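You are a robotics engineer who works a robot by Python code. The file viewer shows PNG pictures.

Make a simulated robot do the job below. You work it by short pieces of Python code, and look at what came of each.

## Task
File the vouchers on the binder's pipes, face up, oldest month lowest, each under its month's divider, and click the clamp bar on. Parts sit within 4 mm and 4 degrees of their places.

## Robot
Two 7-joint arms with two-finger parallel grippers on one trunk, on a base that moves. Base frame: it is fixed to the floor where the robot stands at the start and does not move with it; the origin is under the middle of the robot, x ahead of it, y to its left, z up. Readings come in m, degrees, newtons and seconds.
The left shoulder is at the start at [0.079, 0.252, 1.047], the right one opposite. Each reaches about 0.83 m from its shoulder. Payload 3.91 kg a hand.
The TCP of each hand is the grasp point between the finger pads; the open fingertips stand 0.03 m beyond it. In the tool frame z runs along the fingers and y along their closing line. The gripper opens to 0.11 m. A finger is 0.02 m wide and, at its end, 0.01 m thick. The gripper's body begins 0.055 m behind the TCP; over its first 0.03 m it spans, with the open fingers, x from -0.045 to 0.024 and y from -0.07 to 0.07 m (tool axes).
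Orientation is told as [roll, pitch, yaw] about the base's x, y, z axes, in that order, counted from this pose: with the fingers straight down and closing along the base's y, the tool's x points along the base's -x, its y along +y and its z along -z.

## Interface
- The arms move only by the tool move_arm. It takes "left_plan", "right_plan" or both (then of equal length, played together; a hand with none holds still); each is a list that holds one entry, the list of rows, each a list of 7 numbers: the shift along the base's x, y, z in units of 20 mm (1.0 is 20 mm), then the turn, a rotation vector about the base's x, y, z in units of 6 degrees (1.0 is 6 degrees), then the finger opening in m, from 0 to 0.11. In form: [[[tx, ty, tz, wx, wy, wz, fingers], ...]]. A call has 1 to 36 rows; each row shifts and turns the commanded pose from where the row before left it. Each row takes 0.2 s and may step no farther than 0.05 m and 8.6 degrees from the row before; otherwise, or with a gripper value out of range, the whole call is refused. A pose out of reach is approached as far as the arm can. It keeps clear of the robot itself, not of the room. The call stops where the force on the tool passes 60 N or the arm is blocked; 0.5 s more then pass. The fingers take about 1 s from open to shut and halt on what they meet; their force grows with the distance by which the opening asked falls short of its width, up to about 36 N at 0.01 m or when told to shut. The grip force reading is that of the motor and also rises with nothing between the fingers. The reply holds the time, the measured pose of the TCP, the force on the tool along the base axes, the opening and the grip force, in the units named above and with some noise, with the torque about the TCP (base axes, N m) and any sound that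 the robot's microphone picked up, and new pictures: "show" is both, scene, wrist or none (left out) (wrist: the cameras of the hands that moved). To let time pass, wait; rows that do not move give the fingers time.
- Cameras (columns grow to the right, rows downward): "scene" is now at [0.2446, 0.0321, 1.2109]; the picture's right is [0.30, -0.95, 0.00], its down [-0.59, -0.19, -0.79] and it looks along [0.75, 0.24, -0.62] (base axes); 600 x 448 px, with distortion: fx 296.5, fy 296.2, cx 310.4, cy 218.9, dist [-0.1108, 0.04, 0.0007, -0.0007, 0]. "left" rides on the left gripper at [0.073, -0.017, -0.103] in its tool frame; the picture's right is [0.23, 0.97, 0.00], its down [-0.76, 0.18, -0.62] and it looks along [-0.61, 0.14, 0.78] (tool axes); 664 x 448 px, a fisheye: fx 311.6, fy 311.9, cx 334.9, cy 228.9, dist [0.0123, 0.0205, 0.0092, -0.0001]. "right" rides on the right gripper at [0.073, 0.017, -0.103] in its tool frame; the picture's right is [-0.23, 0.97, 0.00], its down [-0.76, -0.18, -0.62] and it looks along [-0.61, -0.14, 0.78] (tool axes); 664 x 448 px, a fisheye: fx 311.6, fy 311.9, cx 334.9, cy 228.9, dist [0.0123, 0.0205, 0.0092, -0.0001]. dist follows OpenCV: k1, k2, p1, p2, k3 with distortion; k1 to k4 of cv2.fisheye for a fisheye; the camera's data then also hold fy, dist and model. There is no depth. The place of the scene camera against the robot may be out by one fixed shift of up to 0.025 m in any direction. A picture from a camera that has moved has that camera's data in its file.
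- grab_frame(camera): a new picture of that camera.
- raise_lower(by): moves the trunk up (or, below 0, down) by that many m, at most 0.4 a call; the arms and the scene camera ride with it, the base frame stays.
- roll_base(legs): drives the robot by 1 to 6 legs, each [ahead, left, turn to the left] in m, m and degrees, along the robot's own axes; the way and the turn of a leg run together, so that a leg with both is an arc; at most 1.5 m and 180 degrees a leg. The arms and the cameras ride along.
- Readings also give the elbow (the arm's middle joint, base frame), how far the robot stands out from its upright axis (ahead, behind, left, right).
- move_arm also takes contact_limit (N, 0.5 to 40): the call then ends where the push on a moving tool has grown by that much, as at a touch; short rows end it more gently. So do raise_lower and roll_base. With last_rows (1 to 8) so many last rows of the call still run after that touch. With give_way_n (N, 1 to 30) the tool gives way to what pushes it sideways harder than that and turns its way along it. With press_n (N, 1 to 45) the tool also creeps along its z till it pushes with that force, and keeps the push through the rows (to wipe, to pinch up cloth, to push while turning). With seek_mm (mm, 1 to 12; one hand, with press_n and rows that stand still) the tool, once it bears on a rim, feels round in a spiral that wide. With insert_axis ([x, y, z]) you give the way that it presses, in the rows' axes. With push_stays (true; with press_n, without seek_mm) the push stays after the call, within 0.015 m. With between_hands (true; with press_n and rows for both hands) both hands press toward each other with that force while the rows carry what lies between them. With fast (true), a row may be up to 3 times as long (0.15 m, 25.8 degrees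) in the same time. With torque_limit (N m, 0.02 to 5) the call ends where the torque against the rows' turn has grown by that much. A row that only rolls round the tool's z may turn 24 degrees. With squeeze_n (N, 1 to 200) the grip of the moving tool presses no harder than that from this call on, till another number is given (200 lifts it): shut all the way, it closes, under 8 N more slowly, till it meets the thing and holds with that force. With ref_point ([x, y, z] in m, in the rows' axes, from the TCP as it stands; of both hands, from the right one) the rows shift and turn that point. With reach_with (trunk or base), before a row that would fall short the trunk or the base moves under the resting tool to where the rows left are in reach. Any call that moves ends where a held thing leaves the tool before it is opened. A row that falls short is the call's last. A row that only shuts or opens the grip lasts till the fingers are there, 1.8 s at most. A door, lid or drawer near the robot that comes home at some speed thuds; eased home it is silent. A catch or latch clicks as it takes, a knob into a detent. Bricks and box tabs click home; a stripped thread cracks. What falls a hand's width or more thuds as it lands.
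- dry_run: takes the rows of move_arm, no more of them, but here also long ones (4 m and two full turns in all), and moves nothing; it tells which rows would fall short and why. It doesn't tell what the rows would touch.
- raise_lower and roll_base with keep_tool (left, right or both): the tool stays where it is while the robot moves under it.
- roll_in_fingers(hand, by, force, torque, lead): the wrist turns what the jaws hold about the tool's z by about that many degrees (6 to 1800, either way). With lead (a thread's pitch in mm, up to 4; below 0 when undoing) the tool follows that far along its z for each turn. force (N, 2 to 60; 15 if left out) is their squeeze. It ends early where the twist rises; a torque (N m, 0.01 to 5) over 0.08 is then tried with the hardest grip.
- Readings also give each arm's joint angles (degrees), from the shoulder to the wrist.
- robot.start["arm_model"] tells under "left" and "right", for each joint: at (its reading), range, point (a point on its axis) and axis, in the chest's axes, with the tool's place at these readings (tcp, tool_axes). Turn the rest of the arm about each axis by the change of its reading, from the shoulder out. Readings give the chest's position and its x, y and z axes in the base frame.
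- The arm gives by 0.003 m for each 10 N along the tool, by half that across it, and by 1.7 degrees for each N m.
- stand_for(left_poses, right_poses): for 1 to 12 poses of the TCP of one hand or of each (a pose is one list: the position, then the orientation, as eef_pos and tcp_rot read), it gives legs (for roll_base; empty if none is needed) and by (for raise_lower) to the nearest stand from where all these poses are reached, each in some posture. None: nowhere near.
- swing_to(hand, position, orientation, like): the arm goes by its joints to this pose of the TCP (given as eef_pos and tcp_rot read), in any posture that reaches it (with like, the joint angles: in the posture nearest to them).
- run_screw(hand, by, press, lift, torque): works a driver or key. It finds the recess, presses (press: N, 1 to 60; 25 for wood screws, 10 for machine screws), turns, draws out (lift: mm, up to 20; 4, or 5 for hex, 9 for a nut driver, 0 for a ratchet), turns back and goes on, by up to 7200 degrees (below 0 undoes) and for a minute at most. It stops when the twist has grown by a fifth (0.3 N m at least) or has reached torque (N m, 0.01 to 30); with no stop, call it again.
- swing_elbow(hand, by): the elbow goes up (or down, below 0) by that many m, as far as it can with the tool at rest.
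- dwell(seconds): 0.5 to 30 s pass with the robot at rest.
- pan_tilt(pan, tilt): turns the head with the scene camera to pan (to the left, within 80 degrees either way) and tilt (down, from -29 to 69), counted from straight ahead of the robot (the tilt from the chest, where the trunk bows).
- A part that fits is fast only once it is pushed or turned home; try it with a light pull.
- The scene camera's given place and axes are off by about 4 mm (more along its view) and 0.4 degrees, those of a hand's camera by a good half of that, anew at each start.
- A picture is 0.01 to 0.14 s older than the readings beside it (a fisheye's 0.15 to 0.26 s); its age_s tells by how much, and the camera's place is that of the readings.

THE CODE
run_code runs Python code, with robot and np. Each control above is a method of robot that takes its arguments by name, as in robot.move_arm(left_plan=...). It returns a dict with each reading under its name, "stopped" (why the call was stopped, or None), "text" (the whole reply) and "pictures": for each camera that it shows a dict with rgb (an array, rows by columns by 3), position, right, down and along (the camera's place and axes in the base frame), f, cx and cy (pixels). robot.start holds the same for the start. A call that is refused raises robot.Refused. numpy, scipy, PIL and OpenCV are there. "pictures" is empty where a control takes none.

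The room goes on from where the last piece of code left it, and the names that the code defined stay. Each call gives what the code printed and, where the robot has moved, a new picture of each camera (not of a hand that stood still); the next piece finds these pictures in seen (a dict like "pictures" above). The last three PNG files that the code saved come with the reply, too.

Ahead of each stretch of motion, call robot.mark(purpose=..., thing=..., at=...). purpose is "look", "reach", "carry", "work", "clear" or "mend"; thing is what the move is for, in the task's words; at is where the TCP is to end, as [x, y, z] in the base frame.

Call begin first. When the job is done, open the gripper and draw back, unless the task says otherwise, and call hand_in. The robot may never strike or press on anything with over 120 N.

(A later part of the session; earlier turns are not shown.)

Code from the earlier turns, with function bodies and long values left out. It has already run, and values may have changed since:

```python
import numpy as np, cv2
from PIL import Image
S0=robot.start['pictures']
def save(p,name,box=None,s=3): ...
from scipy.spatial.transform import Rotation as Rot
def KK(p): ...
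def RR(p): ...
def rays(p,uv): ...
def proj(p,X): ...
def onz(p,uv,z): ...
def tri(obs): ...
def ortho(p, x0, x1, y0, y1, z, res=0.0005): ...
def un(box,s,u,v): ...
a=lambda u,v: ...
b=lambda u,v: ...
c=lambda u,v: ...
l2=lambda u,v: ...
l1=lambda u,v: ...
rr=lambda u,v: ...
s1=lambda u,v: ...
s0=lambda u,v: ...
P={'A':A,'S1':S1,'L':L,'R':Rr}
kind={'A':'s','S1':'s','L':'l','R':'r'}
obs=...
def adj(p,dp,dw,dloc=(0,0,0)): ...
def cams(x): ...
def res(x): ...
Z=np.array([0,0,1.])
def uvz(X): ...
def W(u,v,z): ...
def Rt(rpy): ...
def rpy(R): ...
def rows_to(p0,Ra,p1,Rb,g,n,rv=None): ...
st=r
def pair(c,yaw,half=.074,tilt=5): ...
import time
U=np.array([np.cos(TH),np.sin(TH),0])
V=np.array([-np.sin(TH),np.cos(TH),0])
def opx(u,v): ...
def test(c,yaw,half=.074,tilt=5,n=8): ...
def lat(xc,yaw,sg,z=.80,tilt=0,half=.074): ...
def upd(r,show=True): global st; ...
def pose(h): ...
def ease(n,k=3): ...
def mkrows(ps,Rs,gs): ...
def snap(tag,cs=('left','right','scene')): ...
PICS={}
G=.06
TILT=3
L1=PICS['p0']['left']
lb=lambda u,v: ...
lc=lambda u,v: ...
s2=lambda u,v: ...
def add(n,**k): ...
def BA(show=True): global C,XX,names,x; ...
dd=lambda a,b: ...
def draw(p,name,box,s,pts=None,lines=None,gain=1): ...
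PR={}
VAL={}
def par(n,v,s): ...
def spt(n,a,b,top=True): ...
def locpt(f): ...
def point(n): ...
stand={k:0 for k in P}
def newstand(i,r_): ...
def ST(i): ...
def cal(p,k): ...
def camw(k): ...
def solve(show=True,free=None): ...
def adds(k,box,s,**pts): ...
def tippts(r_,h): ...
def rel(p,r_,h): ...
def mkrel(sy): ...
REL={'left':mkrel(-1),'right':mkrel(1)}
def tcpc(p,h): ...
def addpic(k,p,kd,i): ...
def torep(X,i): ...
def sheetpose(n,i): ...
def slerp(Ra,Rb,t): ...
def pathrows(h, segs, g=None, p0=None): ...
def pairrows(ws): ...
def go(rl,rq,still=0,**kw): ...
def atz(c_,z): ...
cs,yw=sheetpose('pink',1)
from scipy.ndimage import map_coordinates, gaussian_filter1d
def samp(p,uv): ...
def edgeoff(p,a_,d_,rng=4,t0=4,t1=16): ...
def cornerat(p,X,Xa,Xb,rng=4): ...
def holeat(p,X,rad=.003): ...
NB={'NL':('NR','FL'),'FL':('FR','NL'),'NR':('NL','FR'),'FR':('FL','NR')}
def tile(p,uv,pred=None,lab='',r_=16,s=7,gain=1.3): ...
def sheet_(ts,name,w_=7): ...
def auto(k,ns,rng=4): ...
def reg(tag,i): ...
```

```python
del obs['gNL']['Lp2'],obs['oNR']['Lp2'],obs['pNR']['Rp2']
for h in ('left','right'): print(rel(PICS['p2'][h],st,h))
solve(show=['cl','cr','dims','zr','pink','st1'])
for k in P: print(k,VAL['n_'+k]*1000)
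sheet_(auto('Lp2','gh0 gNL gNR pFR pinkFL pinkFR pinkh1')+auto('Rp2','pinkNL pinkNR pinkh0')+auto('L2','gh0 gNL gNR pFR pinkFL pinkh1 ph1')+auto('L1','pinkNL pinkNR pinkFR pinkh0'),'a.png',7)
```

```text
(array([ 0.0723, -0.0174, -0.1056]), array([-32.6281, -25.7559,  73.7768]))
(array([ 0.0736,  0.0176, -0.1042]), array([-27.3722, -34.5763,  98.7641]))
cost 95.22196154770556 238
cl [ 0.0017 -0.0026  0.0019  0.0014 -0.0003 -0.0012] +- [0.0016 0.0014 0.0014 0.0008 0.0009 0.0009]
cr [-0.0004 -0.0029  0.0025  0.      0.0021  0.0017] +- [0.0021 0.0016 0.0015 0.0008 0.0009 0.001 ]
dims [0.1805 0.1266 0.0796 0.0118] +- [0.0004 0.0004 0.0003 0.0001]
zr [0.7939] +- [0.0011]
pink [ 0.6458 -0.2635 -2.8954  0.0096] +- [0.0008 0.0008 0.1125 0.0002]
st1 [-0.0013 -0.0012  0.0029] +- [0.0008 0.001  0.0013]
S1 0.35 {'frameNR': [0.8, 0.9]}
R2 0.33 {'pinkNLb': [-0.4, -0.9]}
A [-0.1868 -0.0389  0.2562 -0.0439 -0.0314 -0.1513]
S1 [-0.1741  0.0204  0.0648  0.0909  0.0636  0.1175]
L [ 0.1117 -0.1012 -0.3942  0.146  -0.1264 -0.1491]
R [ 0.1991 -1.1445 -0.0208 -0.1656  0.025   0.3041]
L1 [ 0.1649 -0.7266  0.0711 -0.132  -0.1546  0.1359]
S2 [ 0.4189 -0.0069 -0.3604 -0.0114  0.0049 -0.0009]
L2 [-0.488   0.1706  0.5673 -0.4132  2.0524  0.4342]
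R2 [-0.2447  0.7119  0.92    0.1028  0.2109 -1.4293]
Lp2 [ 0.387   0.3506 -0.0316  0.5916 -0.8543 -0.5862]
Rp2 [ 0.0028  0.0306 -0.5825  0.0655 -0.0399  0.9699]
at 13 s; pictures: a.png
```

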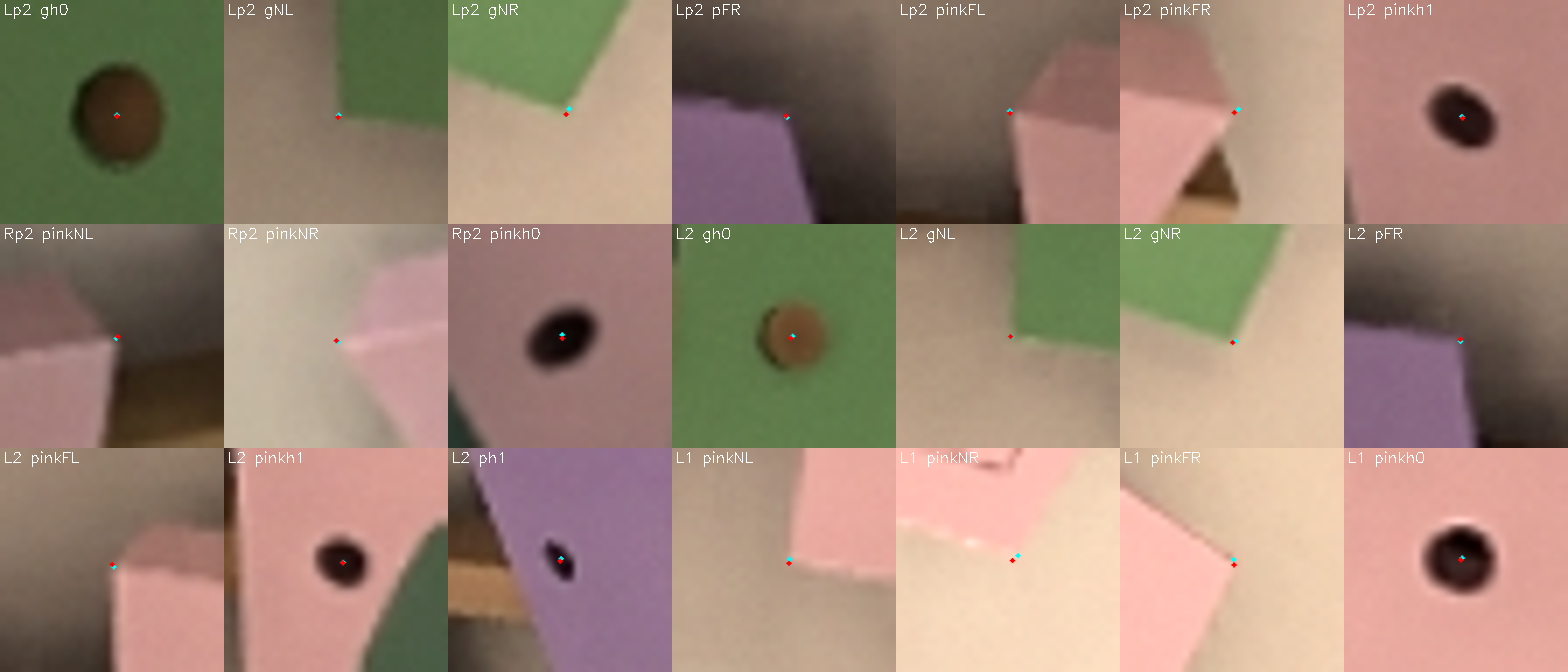

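```python
for h in ('left','right'): print(rel(seen[h],st,h),rel(robot.grab_frame(camera=h)['pictures'][h],st,h))
def fromtcp(p,r_,h,w=1.):
    p_,R_=np.array(r_[h+'_eef_pos']),Rt(r_[h+'_tcp_rot']);o=dict(p)
    o['position']=w*(p_+R_@REL[h][0])+(1-w)*p['position'];o['right'],o['down'],o['along']=slerp(RR(p),R_@REL[h][1],w).T;return o
SRC={'L':(S0['left'],robot.start,'left'),'R':(S0['right'],robot.start,'right'),'L1':(L1,PICS['p0']['st'],'left')}
for k,t,h in (('L2','p1','left'),('R2','p1','right'),('Lp2','p2','left'),('Rp2','p2','right')): SRC[k]=(PICS[t][h],PICS[t]['st'],h)
for w in (0,1,.5):
    for k,v in SRC.items(): P[k]=fromtcp(*v,w)
    print('w',w);solve(show=['cl','cr','dims','zr','pink','st1'])
    print(np.array([VAL['n_'+k]*1000 for k in SRC]))
```

```text
(array([ 0.0723, -0.0174, -0.1056]), array([-32.6281, -25.7559,  73.7768])) (array([ 0.0723, -0.0174, -0.1056]), array([-32.6281, -25.7559,  73.7768]))
(array([ 0.0736,  0.0176, -0.1042]), array([-27.3722, -34.5763,  98.7641])) (array([ 0.0736,  0.0176, -0.1042]), array([-27.3722, -34.5763,  98.7641]))
w 0
cost 93.16778979945849 240
cl [ 0.0017 -0.0023  0.0016  0.0014 -0.0004 -0.0013] +- [0.0016 0.0013 0.0014 0.0008 0.0009 0.0009]
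cr [-0.0002 -0.0028  0.0027  0.      0.0021  0.0017] +- [0.0021 0.0016 0.0015 0.0008 0.0009 0.001 ]
dims [0.1805 0.1267 0.0795 0.0118] +- [0.0004 0.0003 0.0003 0.0001]
zr [0.7939] +- [0.0011]
pink [ 0.6456 -0.2635 -2.9721  0.0096] +- [0.0008 0.0008 0.1118 0.0002]
st1 [-0.0015 -0.0008  0.0022] +- [0.0008 0.001  0.0013]
S1 0.35 {'frameNR': [0.7, 1.0]}
R2 0.32 {'pinkNLb': [-0.4, -0.9]}
[[ 0.0894 -0.1967 -0.0483  0.1327 -0.1062 -0.1762]
 [ 0.2198 -1.1936 -0.0465 -0.1798  0.0041  0.3075]
 [ 0.1999 -0.6004 -0.2975 -0.1253 -0.1856  0.1194]
 [-0.5292 -0.0559  0.9074 -0.3804  2.1339  0.5038]
 [-0.2531  0.7547  0.729   0.1039  0.2292 -1.4258]
 [ 0.4091  0.6118 -0.3224  0.5584 -0.8731 -0.6183]
 [ 0.0099  0.0343 -0.3754  0.0781 -0.0339  0.9595]]
w 1
cost 96.58624465922821 240
cl [ 0.0024 -0.0022  0.0018  0.0019 -0.0009 -0.0016] +- [0.0017 0.0014 0.0014 0.0008 0.0009 0.0009]
cr [-0.001  -0.0046  0.0024 -0.0003  0.0025  0.0022] +- [0.0021 0.0017 0.0015 0.0009 0.001  0.0009]
dims [0.1812 0.1271 0.0798 0.0119] +- [0.0004 0.0003 0.0003 0.0001]
zr [0.7926] +- [0.0011]
pink [ 0.6469 -0.2647 -2.9827  0.0096] +- [0.0008 0.0008 0.1129 0.0002]
st1 [-0.0015 -0.001   0.0017] +- [0.0008 0.001  0.0013]
S1 0.35 {'frameNR': [0.7, 1.0]}
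[[ 0.4769  0.5357  0.2722  0.2077 -0.3113  0.0616]
 [ 0.1152 -1.6248  0.0611 -0.2492  0.0502  0.4009]
 [ 0.184  -0.8327 -0.3783 -0.1968 -0.6126  0.5176]
 [-0.5114 -0.6874  0.6034 -0.4265  1.5106  0.2623]
 [-0.2851  0.5843  0.2977 -0.2233  0.2008 -0.6863]
 [ 0.1005  0.7144 -0.2877  0.6783 -0.1082 -2.5309]
 [ 0.0531  0.2976 -0.1106  0.4697 -0.0331  0.4243]]
w 0.5
cost 93.13774589421551 240
cl [ 0.002  -0.0023  0.0017  0.0017 -0.0006 -0.0015] +- [0.0017 0.0014 0.0014 0.0008 0.0009 0.0009]
cr [-0.0006 -0.0037  0.0026 -0.0002  0.0023  0.0019] +- [0.0021 0.0016 0.0015 0.0008 0.001  0.0009]
dims [0.1809 0.1269 0.0797 0.0119] +- [0.0004 0.0003 0.0003 0.0001]
zr [0.7933] +- [0.0011]
pink [ 0.6462 -0.2641 -2.9776  0.0096] +- [0.0008 0.0008 0.1123 0.0002]
st1 [-0.0014 -0.0009  0.002 ] +- [0.0008 0.001  0.0013]
S1 0.35 {'frameNR': [0.7, 1.0]}
R2 0.32 {'pinkNLb': [-0.4, -0.9]}
[[ 0.2828  0.1785  0.1068  0.1737 -0.2075 -0.0501]
 [ 0.1529 -1.4163  0.0262 -0.2138  0.0407  0.3623]
 [ 0.1939 -0.7246 -0.3471 -0.1665 -0.3907  0.3377]
 [-0.5428 -0.3592  0.7626 -0.4019  1.8885  0.4531]
 [-0.2596  0.6699  0.4971 -0.0664  0.2069 -1.0531]
 [ 0.2645  0.6549 -0.3012  0.6201 -0.4194 -1.4799]
 [ 0.0353  0.169  -0.2498  0.2644 -0.0419  0.6837]]
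at 13 s; pictures: none, as the robot has not moved
```

```python
for k in P: PR['n_'+k]=(np.zeros(6),np.array([.001]*3+[.001]*3))
def addpic(k,p,kd,i):
    P[k]=p;kind[k]=kd;stand[k]=i;par('n_'+k,[0]*6,[.001]*3+[.001]*3)
def reg(tag,i):
    for h in ('left','right'):
        if h in PICS[tag]: addpic(h[0].upper()+tag,fromtcp(PICS[tag][h],PICS[tag]['st'],h,.5),h[0],i)
def mid(): return (pose('left')[0]+pose('right')[0])/2
def half(): return np.linalg.norm(pose('left')[0]-pose('right')[0])/2
def both(rows,N=8,**kw):
    r=upd(robot.move_arm(left_plan=[rows],right_plan=[rows],between_hands=True,press_n=N,ref_point=[float(v) for v in mid()-pose('right')[0]],**kw));print('mid',uvz(mid()),'half',half());return r
STILL=[0,0,0,0,0,0,G]
both([STILL]*5)
snap('p3');
```

```text
t 14.3 stopped: None
left [0.7705, 0.0276, 0.8227] [-0.1, -2.2, -160.6] uvz [ 0.7233 -0.2668  0.8227] F [ 6.2 -0.3 -0.1] T [ 0.01 -0.2  -0.01] g 0.0608 0.1
right [0.6303, -0.0234, 0.8208] [-0.2, -2.3, 19.5] uvz [ 0.5743 -0.2608  0.8208] F [-5.7  0.5 -0.8] T [-0.    0.21 -0.03] g 0.0611 0.1
   left_mean force: [5.97, 2.08, 0.16]
   right_mean force: [-6.74, -2.16, 0.35]
   left joints allow a turn about the tool's z of: [240.0, -100.0]
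   right joints allow a turn about the tool's z of: [290.0, -50.0]
   robot x, y, heading: [0.1625, -0.0015, 0.5]
   chest position: [0.2239, 0.0022, 1.0575]
mid [ 0.6488 -0.2638  0.8217] half 0.07460001675603029
at 14 s; pictures: scene
```

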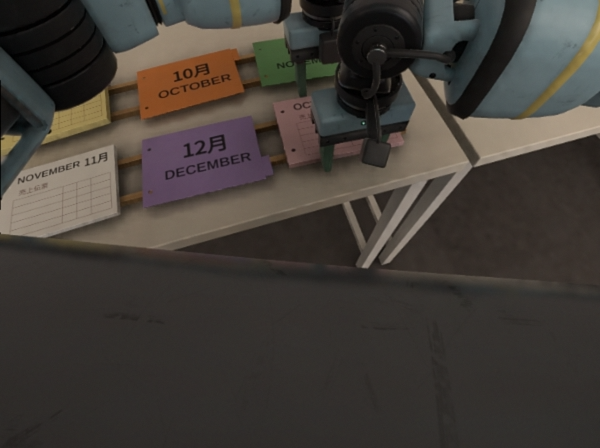

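```python
def shiftrows(ds,dyaw=0):
    # ds: list of (delta,n); blended
    a_=np.vstack([np.tile(np.array(d_)/n/.02,(n,1)) for d_,n in ds]);a_=np.stack([np.convolve(a_[:,j],[.25,.5,.25]) for j in range(3)],1)
    n=ds[-1][1];w_=np.r_[np.zeros(len(a_)-n-2),np.convolve(np.ones(n)/n,[.25,.5,.25])]
    return [[float(v) for v in r_]+[0,0,float(dyaw/6*k_),G] for r_,k_ in zip(a_,w_)]
robot.mark(purpose="carry",thing="October vouchers",at=list(W(.70-.075,.44,.82)))
both(shiftrows([(Z*.075,5)]),N=9)
o=snap('p4');
Image.fromarray(np.vstack([np.hstack([PICS[t]['left']['rgb'],PICS[t]['right']['rgb']]) for t in ('p3','p4')])).save('a.png')
```

```text
t 16.2 stopped: None
left [0.7575, 0.0211, 0.8977] [0.0, -2.9, -160.5] uvz [ 0.7089 -0.2679  0.8977] F [-0.1  0.1  0.2] T [ 0.03 -0.01  0.  ] g 0.0608 0.0
right [0.6401, -0.021, 0.8979] [-0.1, -2.9, 19.4] uvz [ 0.5843 -0.2623  0.8979] F [-0.1  0.2 -0.1] T [ 0.02  0.04 -0.03] g 0.0611 0.0
   left joints allow a turn about the tool's z of: [240.0, -90.0]
   right joints allow a turn about the tool's z of: [290.0, -50.0]
   robot x, y, heading: [0.1625, -0.0015, 0.5]
   chest position: [0.2238, 0.0022, 1.0575]
mid [ 0.6466 -0.2651  0.8978] half 0.06236026379033364
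at 16 s; pictures: scene, right, left, a.png
```

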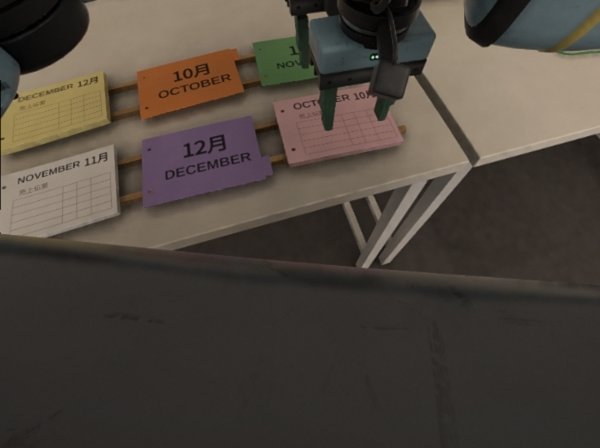

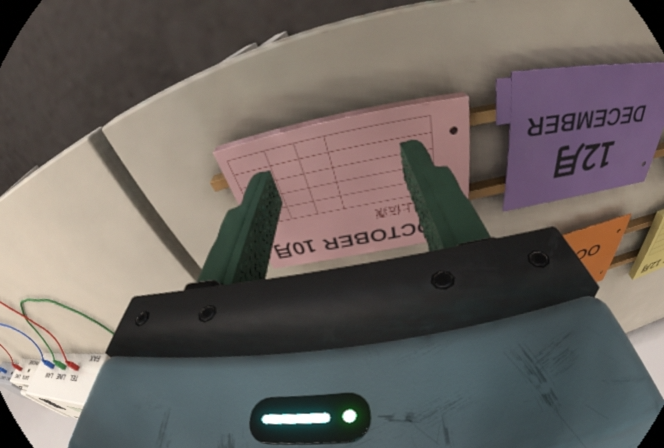

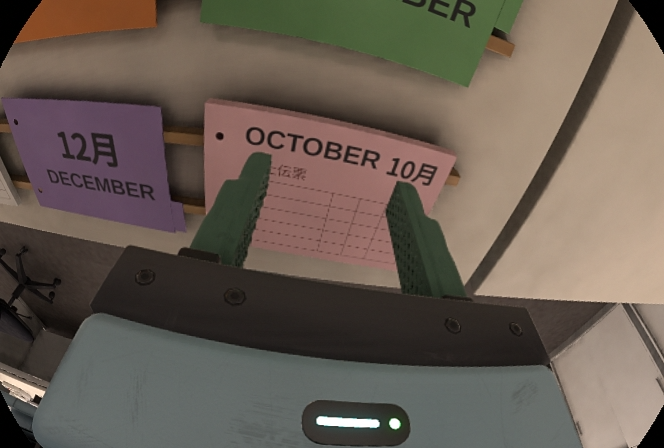

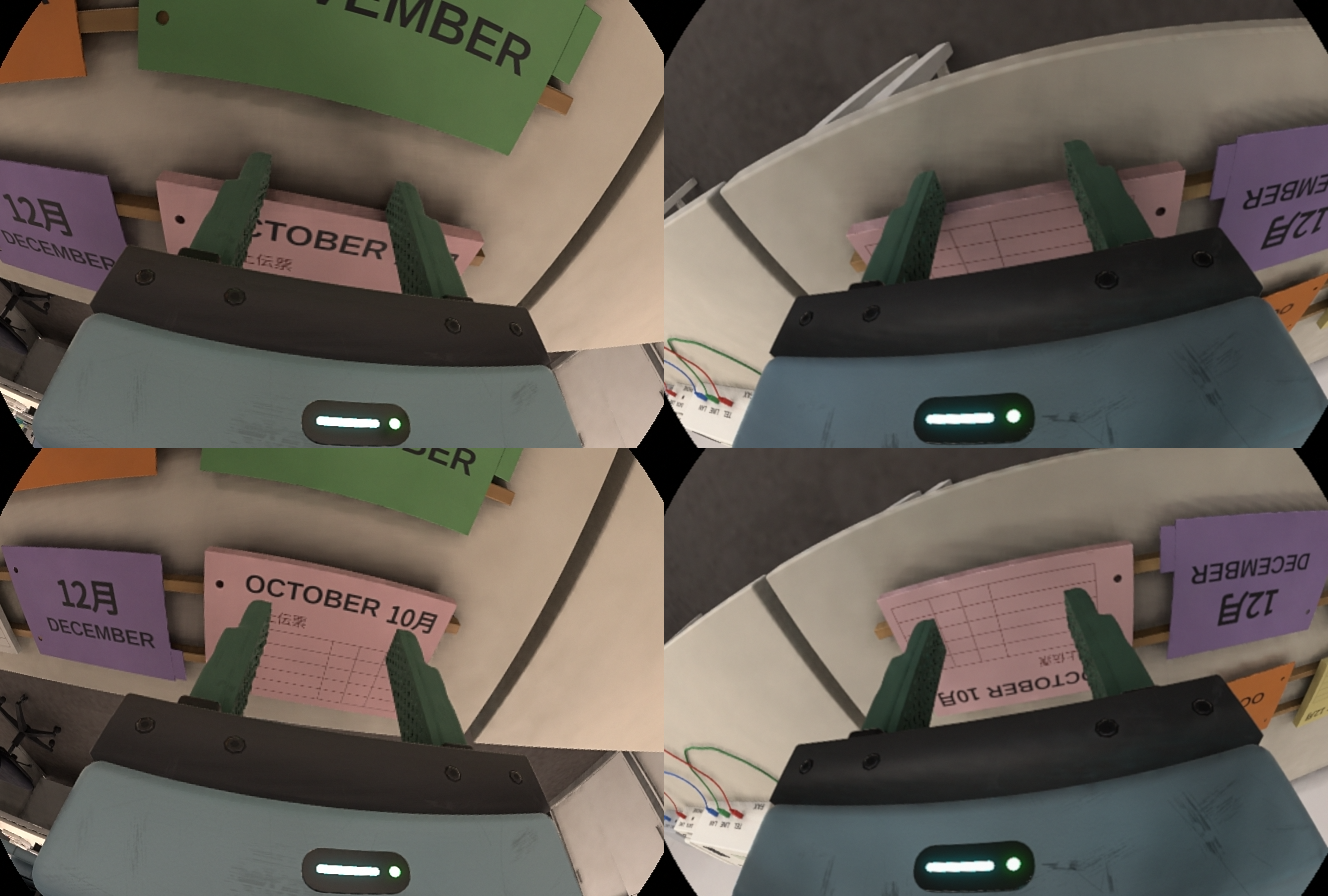

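```python
reg('p3',1);reg('p4',1)
ts=auto('Lp3','gh0 gNL gNR pFR pinkFL pinkFR pinkh1',6)+auto('Rp3','pinkNL pinkNR pinkh0',5)+auto('Lp4','gNL gNR pFR ph1 pinkFL pinkFR pinkh1',5)+auto('Rp4','pinkNL pinkNR pinkh0 pFR')
sheet_(ts,'a.png',7)
solve(show=['cl','cr','dims','zr','pink','st1'])
def truetcp(k):
    h='left' if kind[k]=='l' else 'right';p=camw(k);v=VAL['c'+kind[k]]
    Rn=RR(p)@Rot.from_rotvec(v[:3]).as_matrix().T;pos=p['position']-Rn@v[3:]
    R_=Rn@REL[h][1].T;return pos-R_@REL[h][0],R_
for k in ('Lp2','Rp2','Lp3','Rp3','Lp4','Rp4'): print(k,VAL['n_'+k]*1000,uvz(truetcp(k)[0]),rpy(truetcp(k)[1]))
save(PICS['p3']['scene'],'b.png',(260,60,420,190),8)
Image.fromarray(np.vstack([draw(P['Lp3'],None,(140,140,500,270),4,gain=1.4),draw(P['Rp3'],None,(175,130,535,270),4,gain=1.4)])).save('c.png')
```

```text
cost 101.59006496520391 282
cl [ 0.0025 -0.002   0.0014  0.0015 -0.0004 -0.0015] +- [0.0017 0.0013 0.0014 0.0009 0.001  0.0009]
cr [-0.0004 -0.0032  0.0029 -0.0005  0.0019  0.0015] +- [0.0021 0.0016 0.0015 0.0009 0.001  0.0009]
dims [0.181  0.127  0.0796 0.0119] +- [0.0005 0.0004 0.0003 0.0001]
zr [0.7931] +- [0.0011]
pink [ 0.6464 -0.264  -2.9575  0.0096] +- [0.001  0.0009 0.1112 0.0002]
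st1 [-0.0008 -0.0003  0.0013] +- [0.001  0.0011 0.0012]
S1 0.35 {'frameNR': [0.7, 1.0]}
Lp4 0.48 {'gNL': [0.1, -0.9]}
Lp2 [ 0.1142  0.4207 -0.3871  0.5366 -0.2988 -1.1361] [ 0.7239 -0.2674  0.8223] [  -0.0776   -2.7911 -160.4965]
Rp2 [ 0.005   0.0787 -0.6126  0.4324 -0.2121  0.8668] [ 0.5717 -0.2609  0.8215] [-0.1356 -3.0026 19.3688]
Lp3 [-0.1038  0.4992 -0.9542  0.3756  0.4399 -0.149 ] [ 0.7222 -0.2665  0.8229] [  -0.1437   -2.1308 -160.4473]
Rp3 [ 0.0047 -0.1041  1.0047 -0.1179  0.6081 -0.3063] [ 0.5735 -0.2603  0.8216] [-0.1824 -2.3328 19.5027]
Lp4 [ 0.1019 -0.2991  1.0889 -0.1966 -0.6259 -0.2568] [ 0.7086 -0.2666  0.8978] [  -0.0171   -2.8325 -160.5616]
Rp4 [-0.1241 -0.0934  0.3236 -0.0314  0.1065  0.2043] [ 0.5851 -0.2614  0.897 ] [-0.1072 -3.0007 19.3613]
at 16 s; pictures: a.png, b.png, c.png
```

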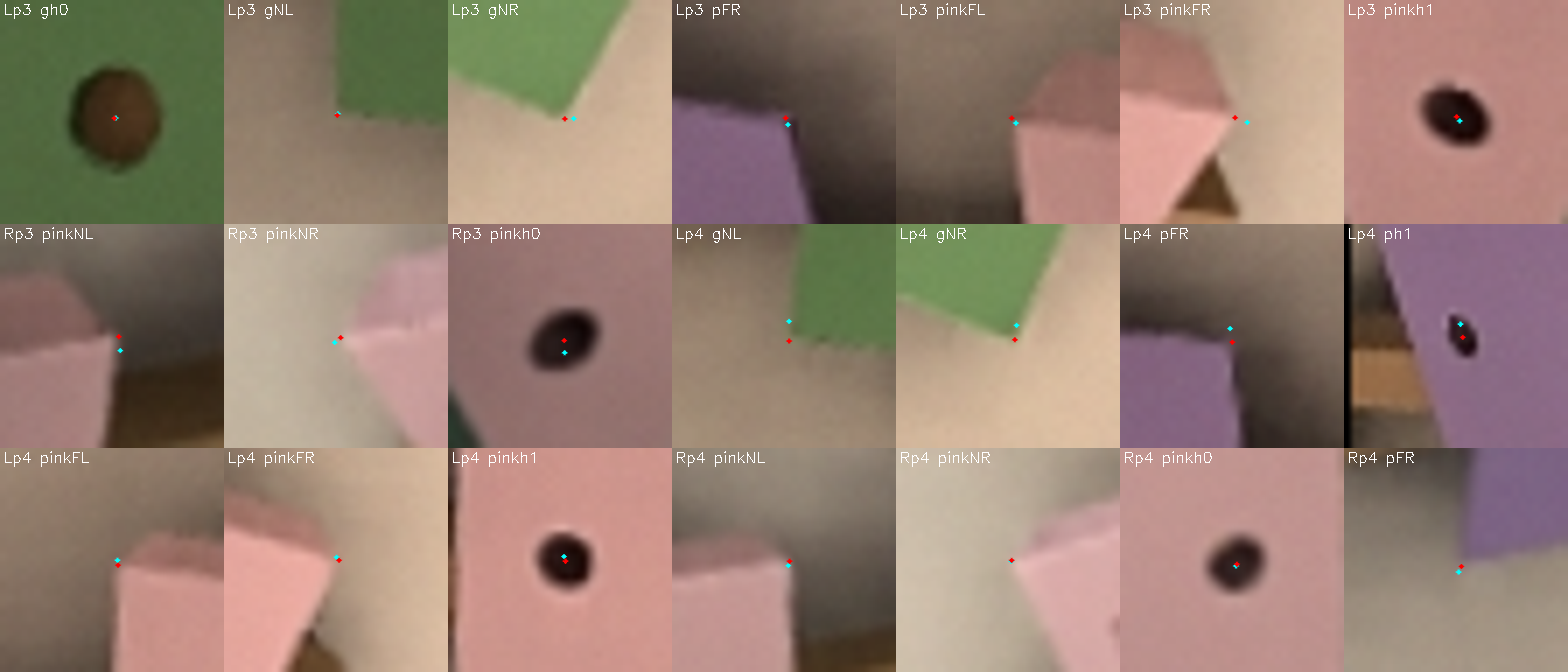

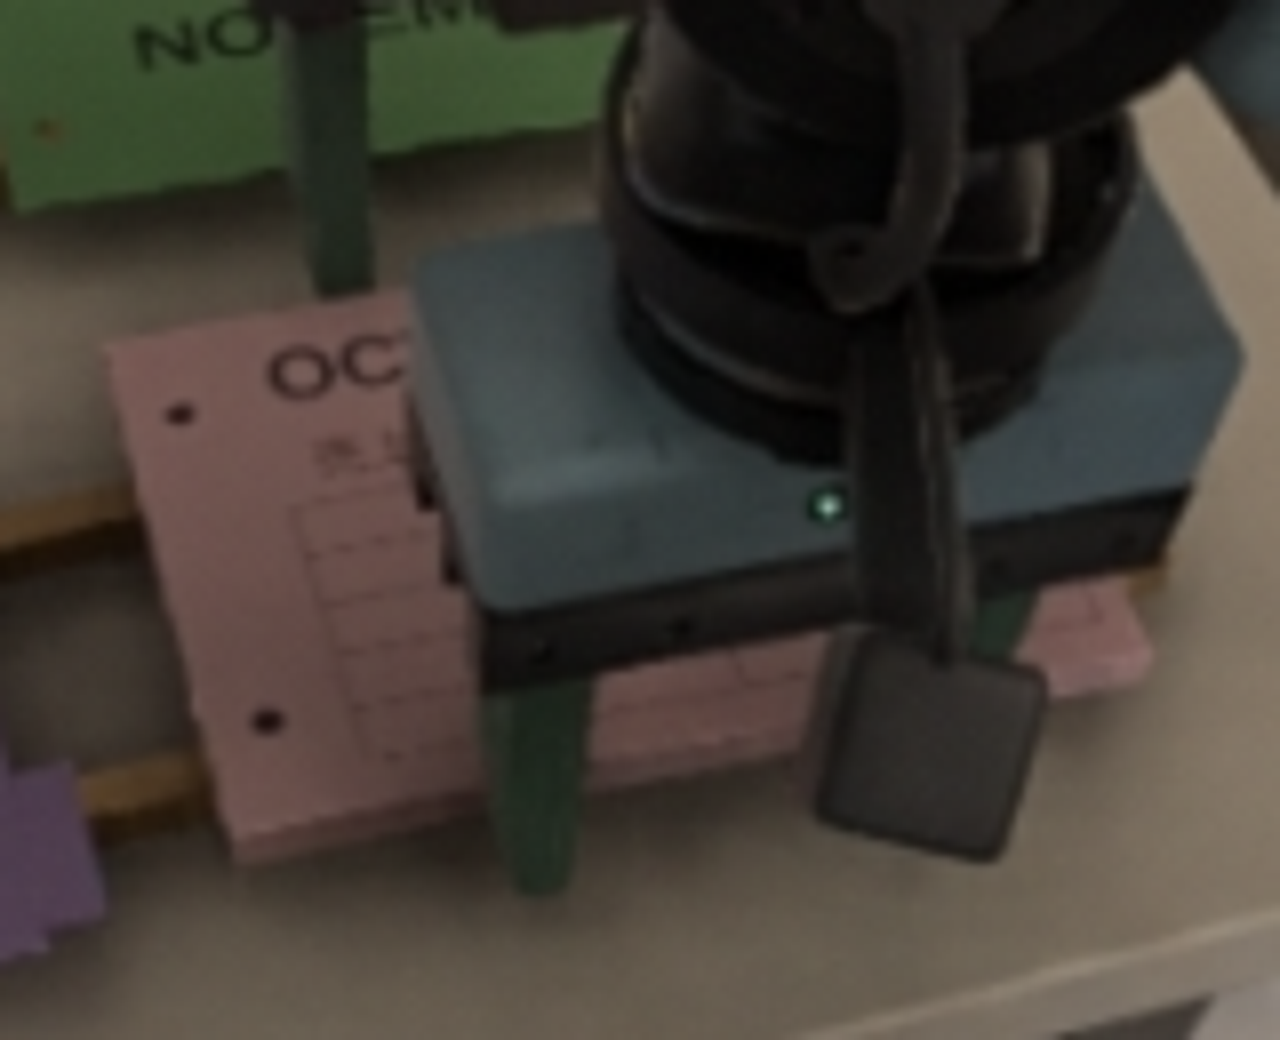

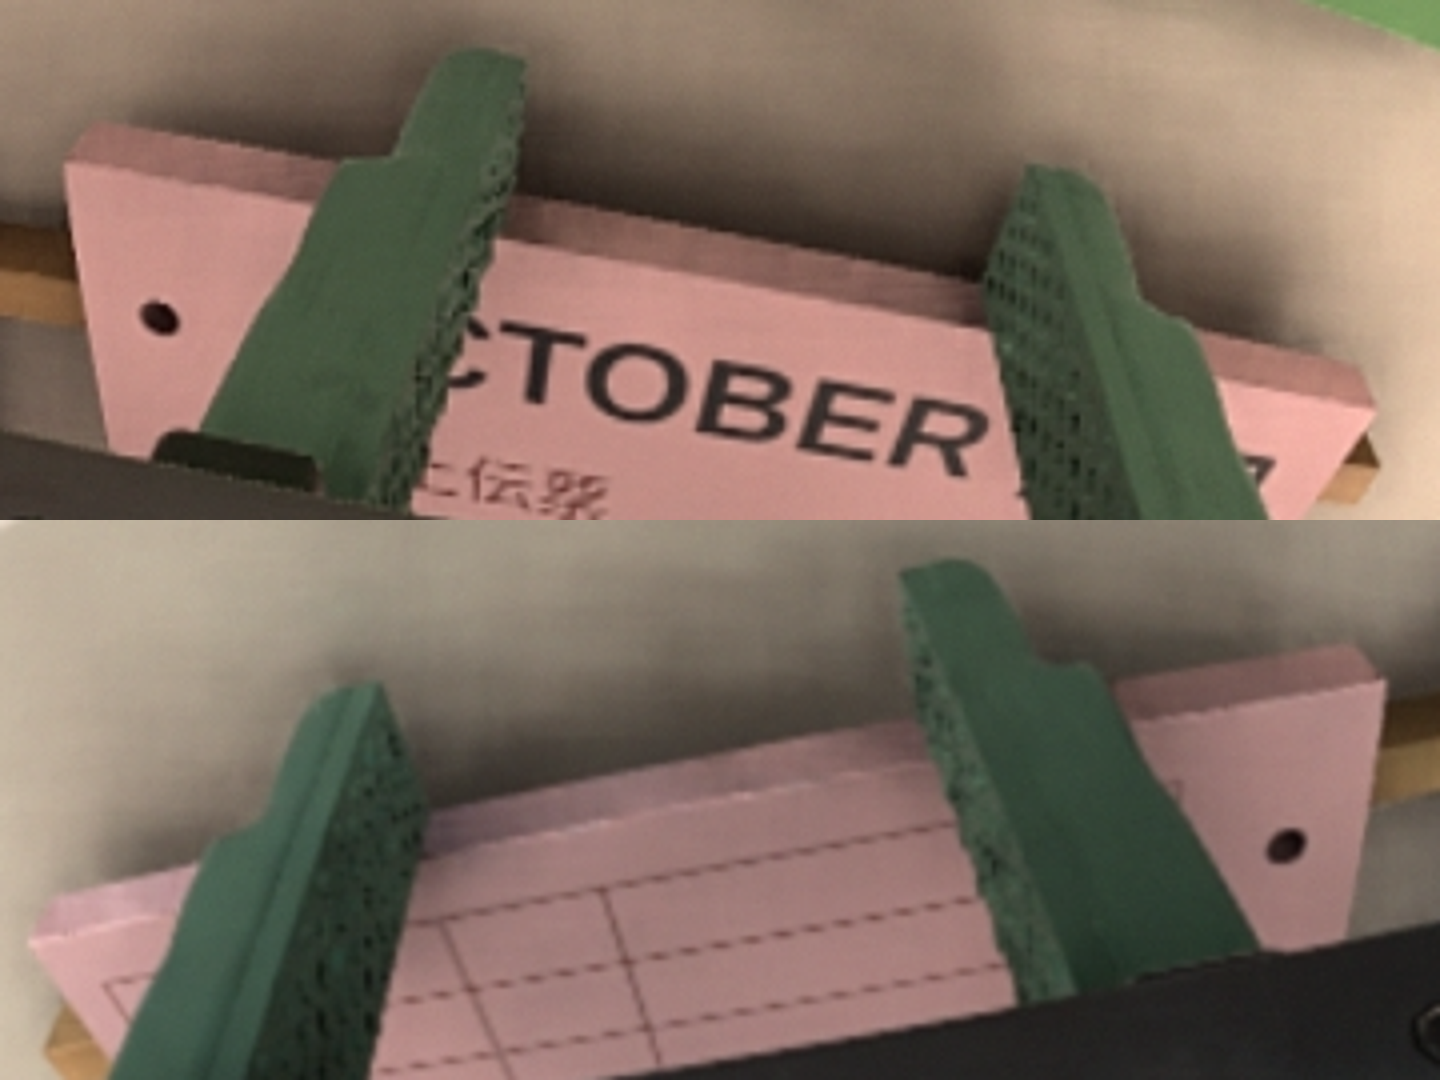

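```python
TILT=7
cs,yw=sheetpose('pink',1)
robot.mark(purpose="mend",thing="October vouchers",at=list(pair(atz(cs,.815),yw,.076)[1][0]))
go(*pairrows([(atz(cs,.86),yw,.084,3),(atz(cs,.815),yw,.084,3),(atz(cs,.815),yw,.0775,2),(atz(cs,.815),yw,.0728,3)]),still=3)
print(uvz(mid()),half())
o=snap('p5')
```

```text
t 19.5 stopped: None
left [0.7711, 0.0272, 0.815] [-0.2, -6.5, -160.5] uvz [ 0.7238 -0.2674  0.815 ] F [11.8 -2.5  0.1] T [-0.03 -0.24  0.1 ] g 0.0608 0.6
right [0.6279, -0.0222, 0.8135] [0.0, -6.2, 19.5] uvz [ 0.5725 -0.2588  0.8135] F [-12.8   1.2   1.9] T [0.01 0.27 0.01] g 0.0611 0.2
   left_mean force: [11.32, 3.14, -0.29]
   right_mean force: [-12.43, -3.31, 2.0]
   left joints allow a turn about the tool's z of: [240.0, -100.0]
   right joints allow a turn about the tool's z of: [290.0, -60.0]
   robot x, y, heading: [0.1625, -0.0015, 0.5]
   chest position: [0.2236, 0.0023, 1.0575]
[ 0.6481 -0.2631  0.8142] 0.07574438923115032
at 20 s; pictures: scene, right, left
```

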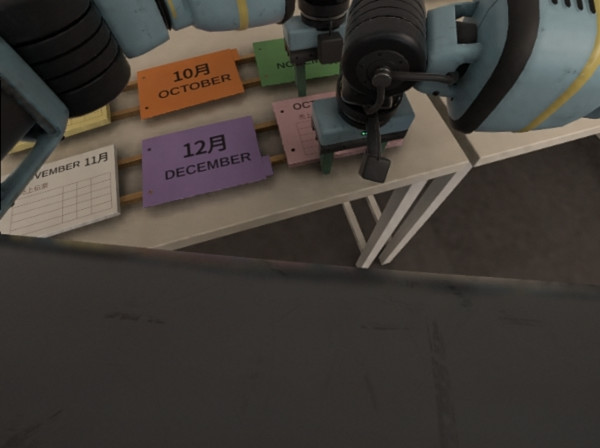

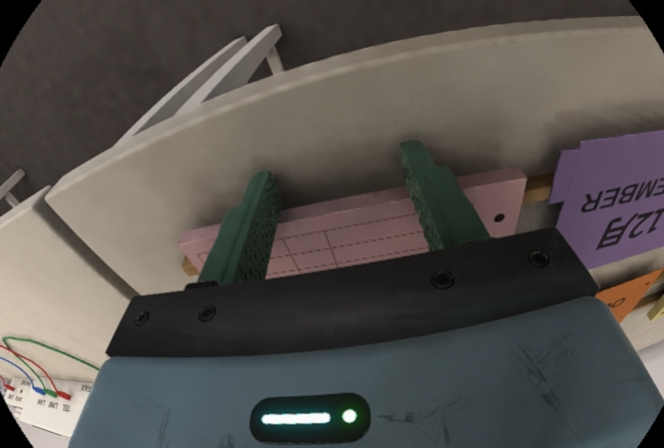

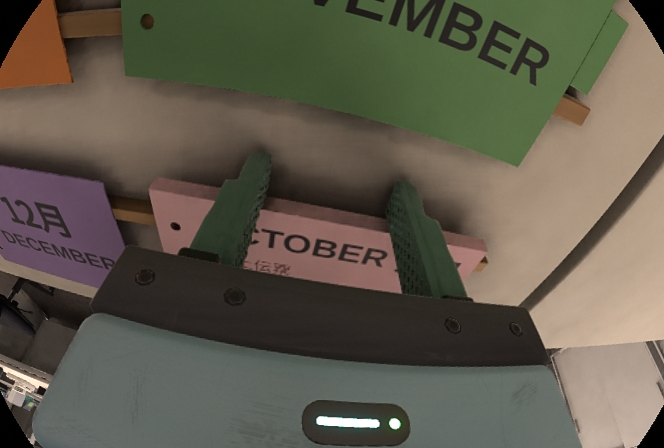

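```python
def plain(rows,still=0,**kw):
    r=go(rows,rows,still,ref_point=[float(v) for v in mid()-pose('right')[0]],**kw);print('mid',uvz(mid()),'half',half());return r
def vrows(ds): return [[float(v) for v in np.array(d_)/.02]+[0,0,0,G] for d_ in ds]
robot.mark(purpose="carry",thing="October vouchers",at=list(W(.70-.075,.44,.82)))
plain(vrows([Z*v for v in (.001,.002,.004,.004,.003,.001)]),still=2)
o=snap('p6')
```

```text
t 21.3 stopped: None
left [0.7723, 0.0275, 0.8297] [-0.1, -6.6, -160.5] uvz [ 0.725  -0.2676  0.8297] F [10.3 -0.4 -1.1] T [-0.02 -0.2   0.11] g 0.0608 0.4
right [0.6287, -0.0241, 0.8273] [0.0, -6.2, 19.5] uvz [ 0.5725 -0.2609  0.8273] F [-9.6  1.4 -1. ] T [0.03 0.24 0.05] g 0.0611 0.6
   left_mean force: [9.97, 2.41, -0.91]
   right_mean force: [-10.15, -2.56, -0.86]
   left joints allow a turn about the tool's z of: [240.0, -100.0]
   right joints allow a turn about the tool's z of: [290.0, -60.0]
   robot x, y, heading: [0.1625, -0.0015, 0.5]
   chest position: [0.224, 0.0022, 1.0575]
mid [ 0.6488 -0.2642  0.8285] half 0.07630412832868218
at 21 s; pictures: scene, right, left
```

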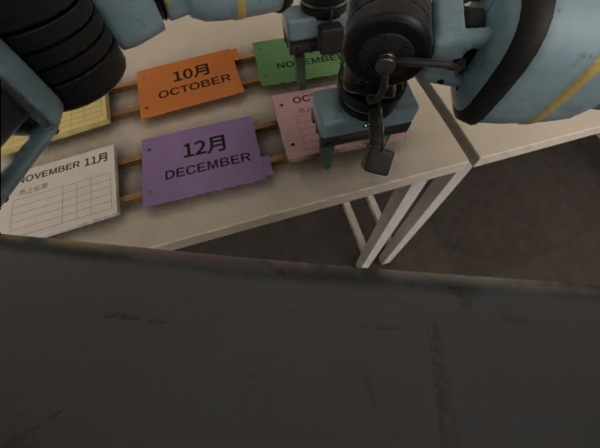

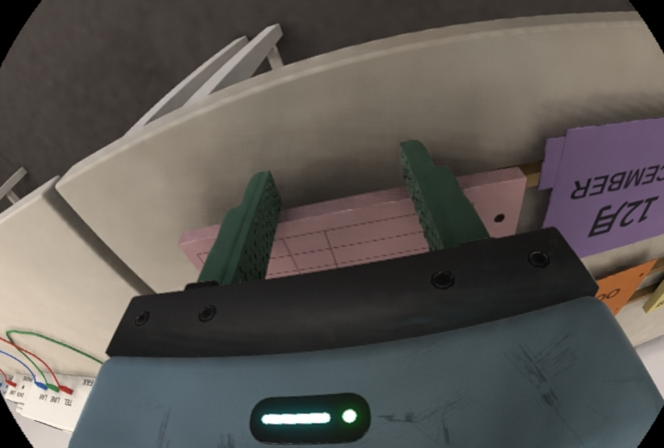

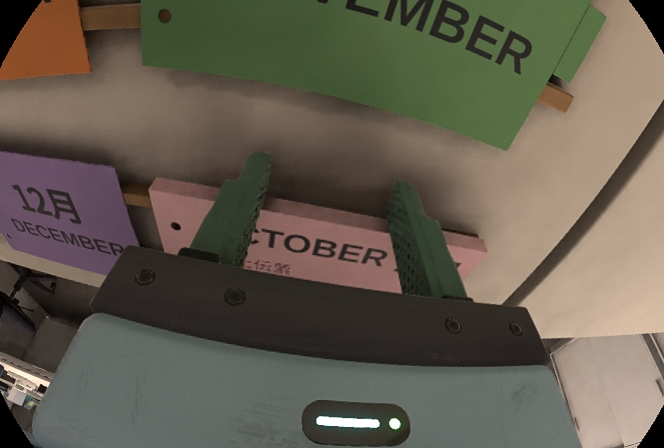

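```python
def cyaw():
    return (st['left_tcp_rot'][2]%360-180+st['right_tcp_rot'][2])/2
def carry(ds,dyaw=None,sq=None,still=2,**kw):
    # ds: per-row shifts of the middle; dyaw: per-row turn (deg) about it; sq: per-row closing of each hand (m)
    n=len(ds);dyaw=np.zeros(n) if dyaw is None else dyaw;sq=np.r_[[] if sq is None else sq,np.zeros(n)][:n]
    a_=np.radians(cyaw());rl=[];rq=[];hf=.0725
    for d_,w_,s_ in zip(ds,dyaw,sq):
        u0=np.array([np.cos(a_),np.sin(a_),0]);a_+=np.radians(w_);u1=np.array([np.cos(a_),np.sin(a_),0])
        e_=(hf-s_)*u1-hf*u0;hf-=s_
        rl.append([float(v) for v in (d_+e_)/.02]+[0,0,float(w_/6),G]);rq.append([float(v) for v in (d_-e_)/.02]+[0,0,float(w_/6),G])
    r=go(rl,rq,still,**kw);print('mid',uvz(mid()),'half',half());return r
n=14;s=ease(n,5);sz=np.r_[ease(10,4),np.ones(4)]
ds=np.diff(s)[:,None]*np.array([-.02,.07,0])+np.diff(sz)[:,None]*Z*.057
carry(ds,np.diff(s)*2.8,[.0006,.0004])
o=snap('p7')
for t in ('p5','p6','p7'):
    print(t,[holeat(PICS[t][h],onz(PICS[t][h],[uv],PICS[t][h]['position'][2]-.108)[0]) for h,uv in (('left',(175.5,226)),('right',(499,218)))])
```

```text
t 24.6 stopped: None
left [0.7513, 0.1003, 0.8864] [-0.2, -6.2, -157.9] uvz [ 0.7332 -0.1923  0.8864] F [15.   0.9 -0.8] T [-0.06 -0.31 -0.07] g 0.0608 0.2
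right [0.6107, 0.0432, 0.8853] [0.2, -6.0, 22.2] uvz [ 0.5814 -0.1918  0.8853] F [-14.8  -0.6  -1.7] T [0.05 0.34 0.03] g 0.0611 0.5
   left_mean force: [13.51, 6.22, -0.4]
   right_mean force: [-13.91, -6.04, -1.03]
   left joints allow a turn about the tool's z of: [240.0, -90.0]
   right joints allow a turn about the tool's z of: [280.0, -60.0]
   robot x, y, heading: [0.1625, -0.0015, 0.5]
   chest position: [0.224, 0.0022, 1.0574]
mid [ 0.6573 -0.192   0.8859] half 0.07587815891282547
p5 [array([175.0406, 226.0184]), array([498.8319, 217.5107])]
p6 [array([175.3616, 225.8887]), array([499.0412, 217.7696])]
p7 [array([174.9267, 225.8467]), array([499.055 , 217.5082])]
at 25 s; pictures: scene, right, left
```

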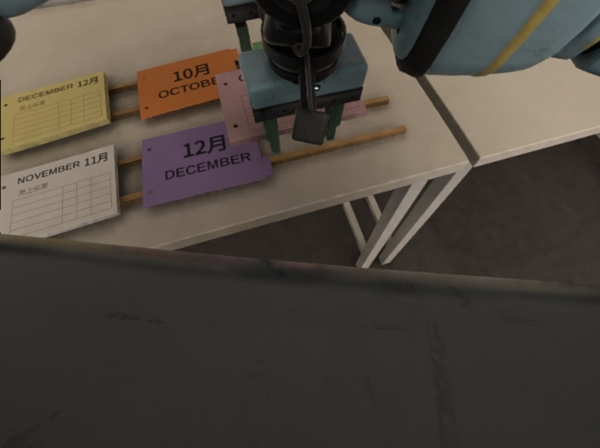

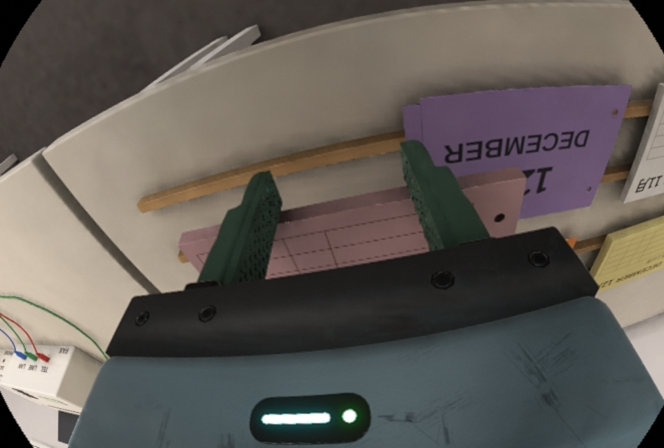

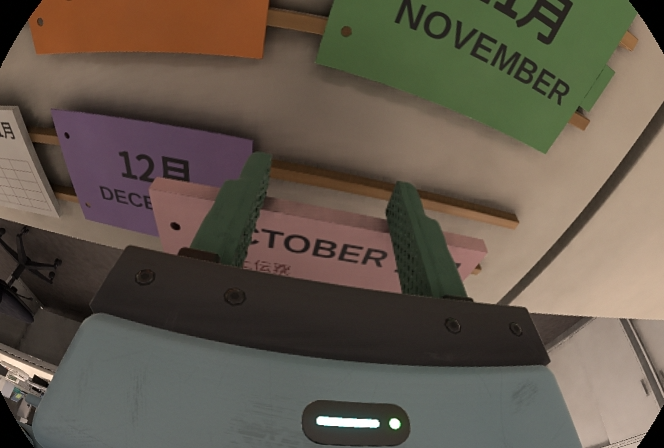

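```python
ch=uvz(onz(o['left'],[(22,230),(60,260),(52,285),(2,240)],0.03));print(ch)
def drive(dW,turn=0):
    h=np.radians(st['robot x, y, heading'][2]);leg=[float(dW[0]*np.cos(h)+dW[1]*np.sin(h)),float(-dW[0]*np.sin(h)+dW[1]*np.cos(h)),turn];print('leg',leg)
    r=upd(robot.roll_base(legs=[leg]));print('mid',uvz(mid()));return r
if np.min(np.linalg.norm(ch[:,:2]-[.19,.52],axis=1))>.7:
    drive(W(.697,.39,0)-mid())
    o=snap('b0')
```

```text
[[-0.628   1.6435  0.03  ]
 [-0.8664  1.4089  0.03  ]
 [-1.3084  1.7457  0.03  ]
 [-0.8317  2.0123  0.03  ]]
leg [-0.17927903305730386, 0.5551483565566083, 0]
t 44.0 stopped: None
left [0.5745, 0.6479, 0.8858] [-0.1, -6.1, -158.3] uvz [0.7774 0.3814 0.8858] F [15.   0.4 -1. ] T [-0.03 -0.32 -0.03] g 0.0608 0.2
right [0.4311, 0.5911, 0.8839] [-0.1, -5.9, 21.8] uvz [0.6232 0.3833 0.8839] F [-14.8  -0.3  -0.6] T [ 0.1   0.34 -0.11] g 0.0611 0.0
   robot x, y, heading: [-0.017, 0.5514, 0.1]
   chest position: [0.0463, 0.5522, 1.0583]
mid [0.7003 0.3824 0.8849]
at 44 s; pictures: scene, right, left
```

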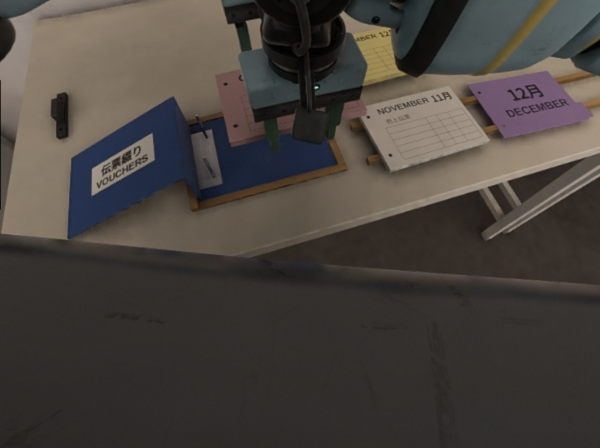

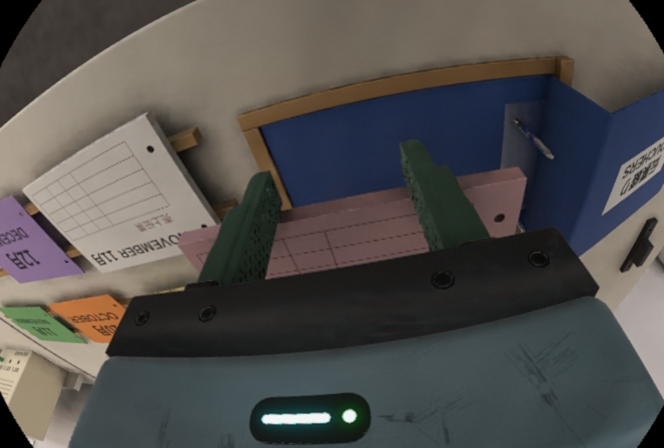

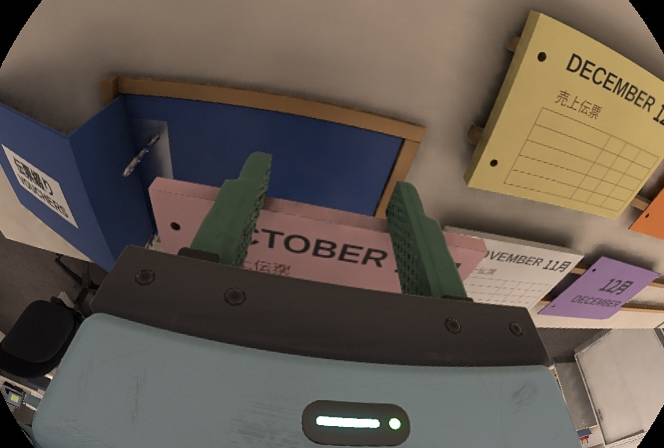

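```python
def snapavg(tag,n=4,cs=('left','right','scene')):
    o=snap(tag,cs)
    for c_ in cs:
        ims=[o[c_]['rgb']]+[robot.grab_frame(camera=c_)['pictures'][c_]['rgb'] for i in range(n-1)]
        o[c_]=dict(o[c_]);o[c_]['rgb']=np.round(np.mean(ims,0)).astype(np.uint8)
    return o
t0=time.time(); o=snapavg('b0'); print(time.time()-t0)
newstand(2,st);reg('b0',2);addpic('Sb0',o['scene'],'s',2)
draw(P['Lb0'],'a.png',(55,65,205,255),7,gain=1.7)
draw(P['Rb0'],'b.png',(475,50,625,240),7,gain=1.7)
draw(P['Sb0'],'c.png',(160,60,360,220),7,gain=1.7);
```

```text
5.516326665878296
at 44 s; pictures: a.png, b.png, c.png
```

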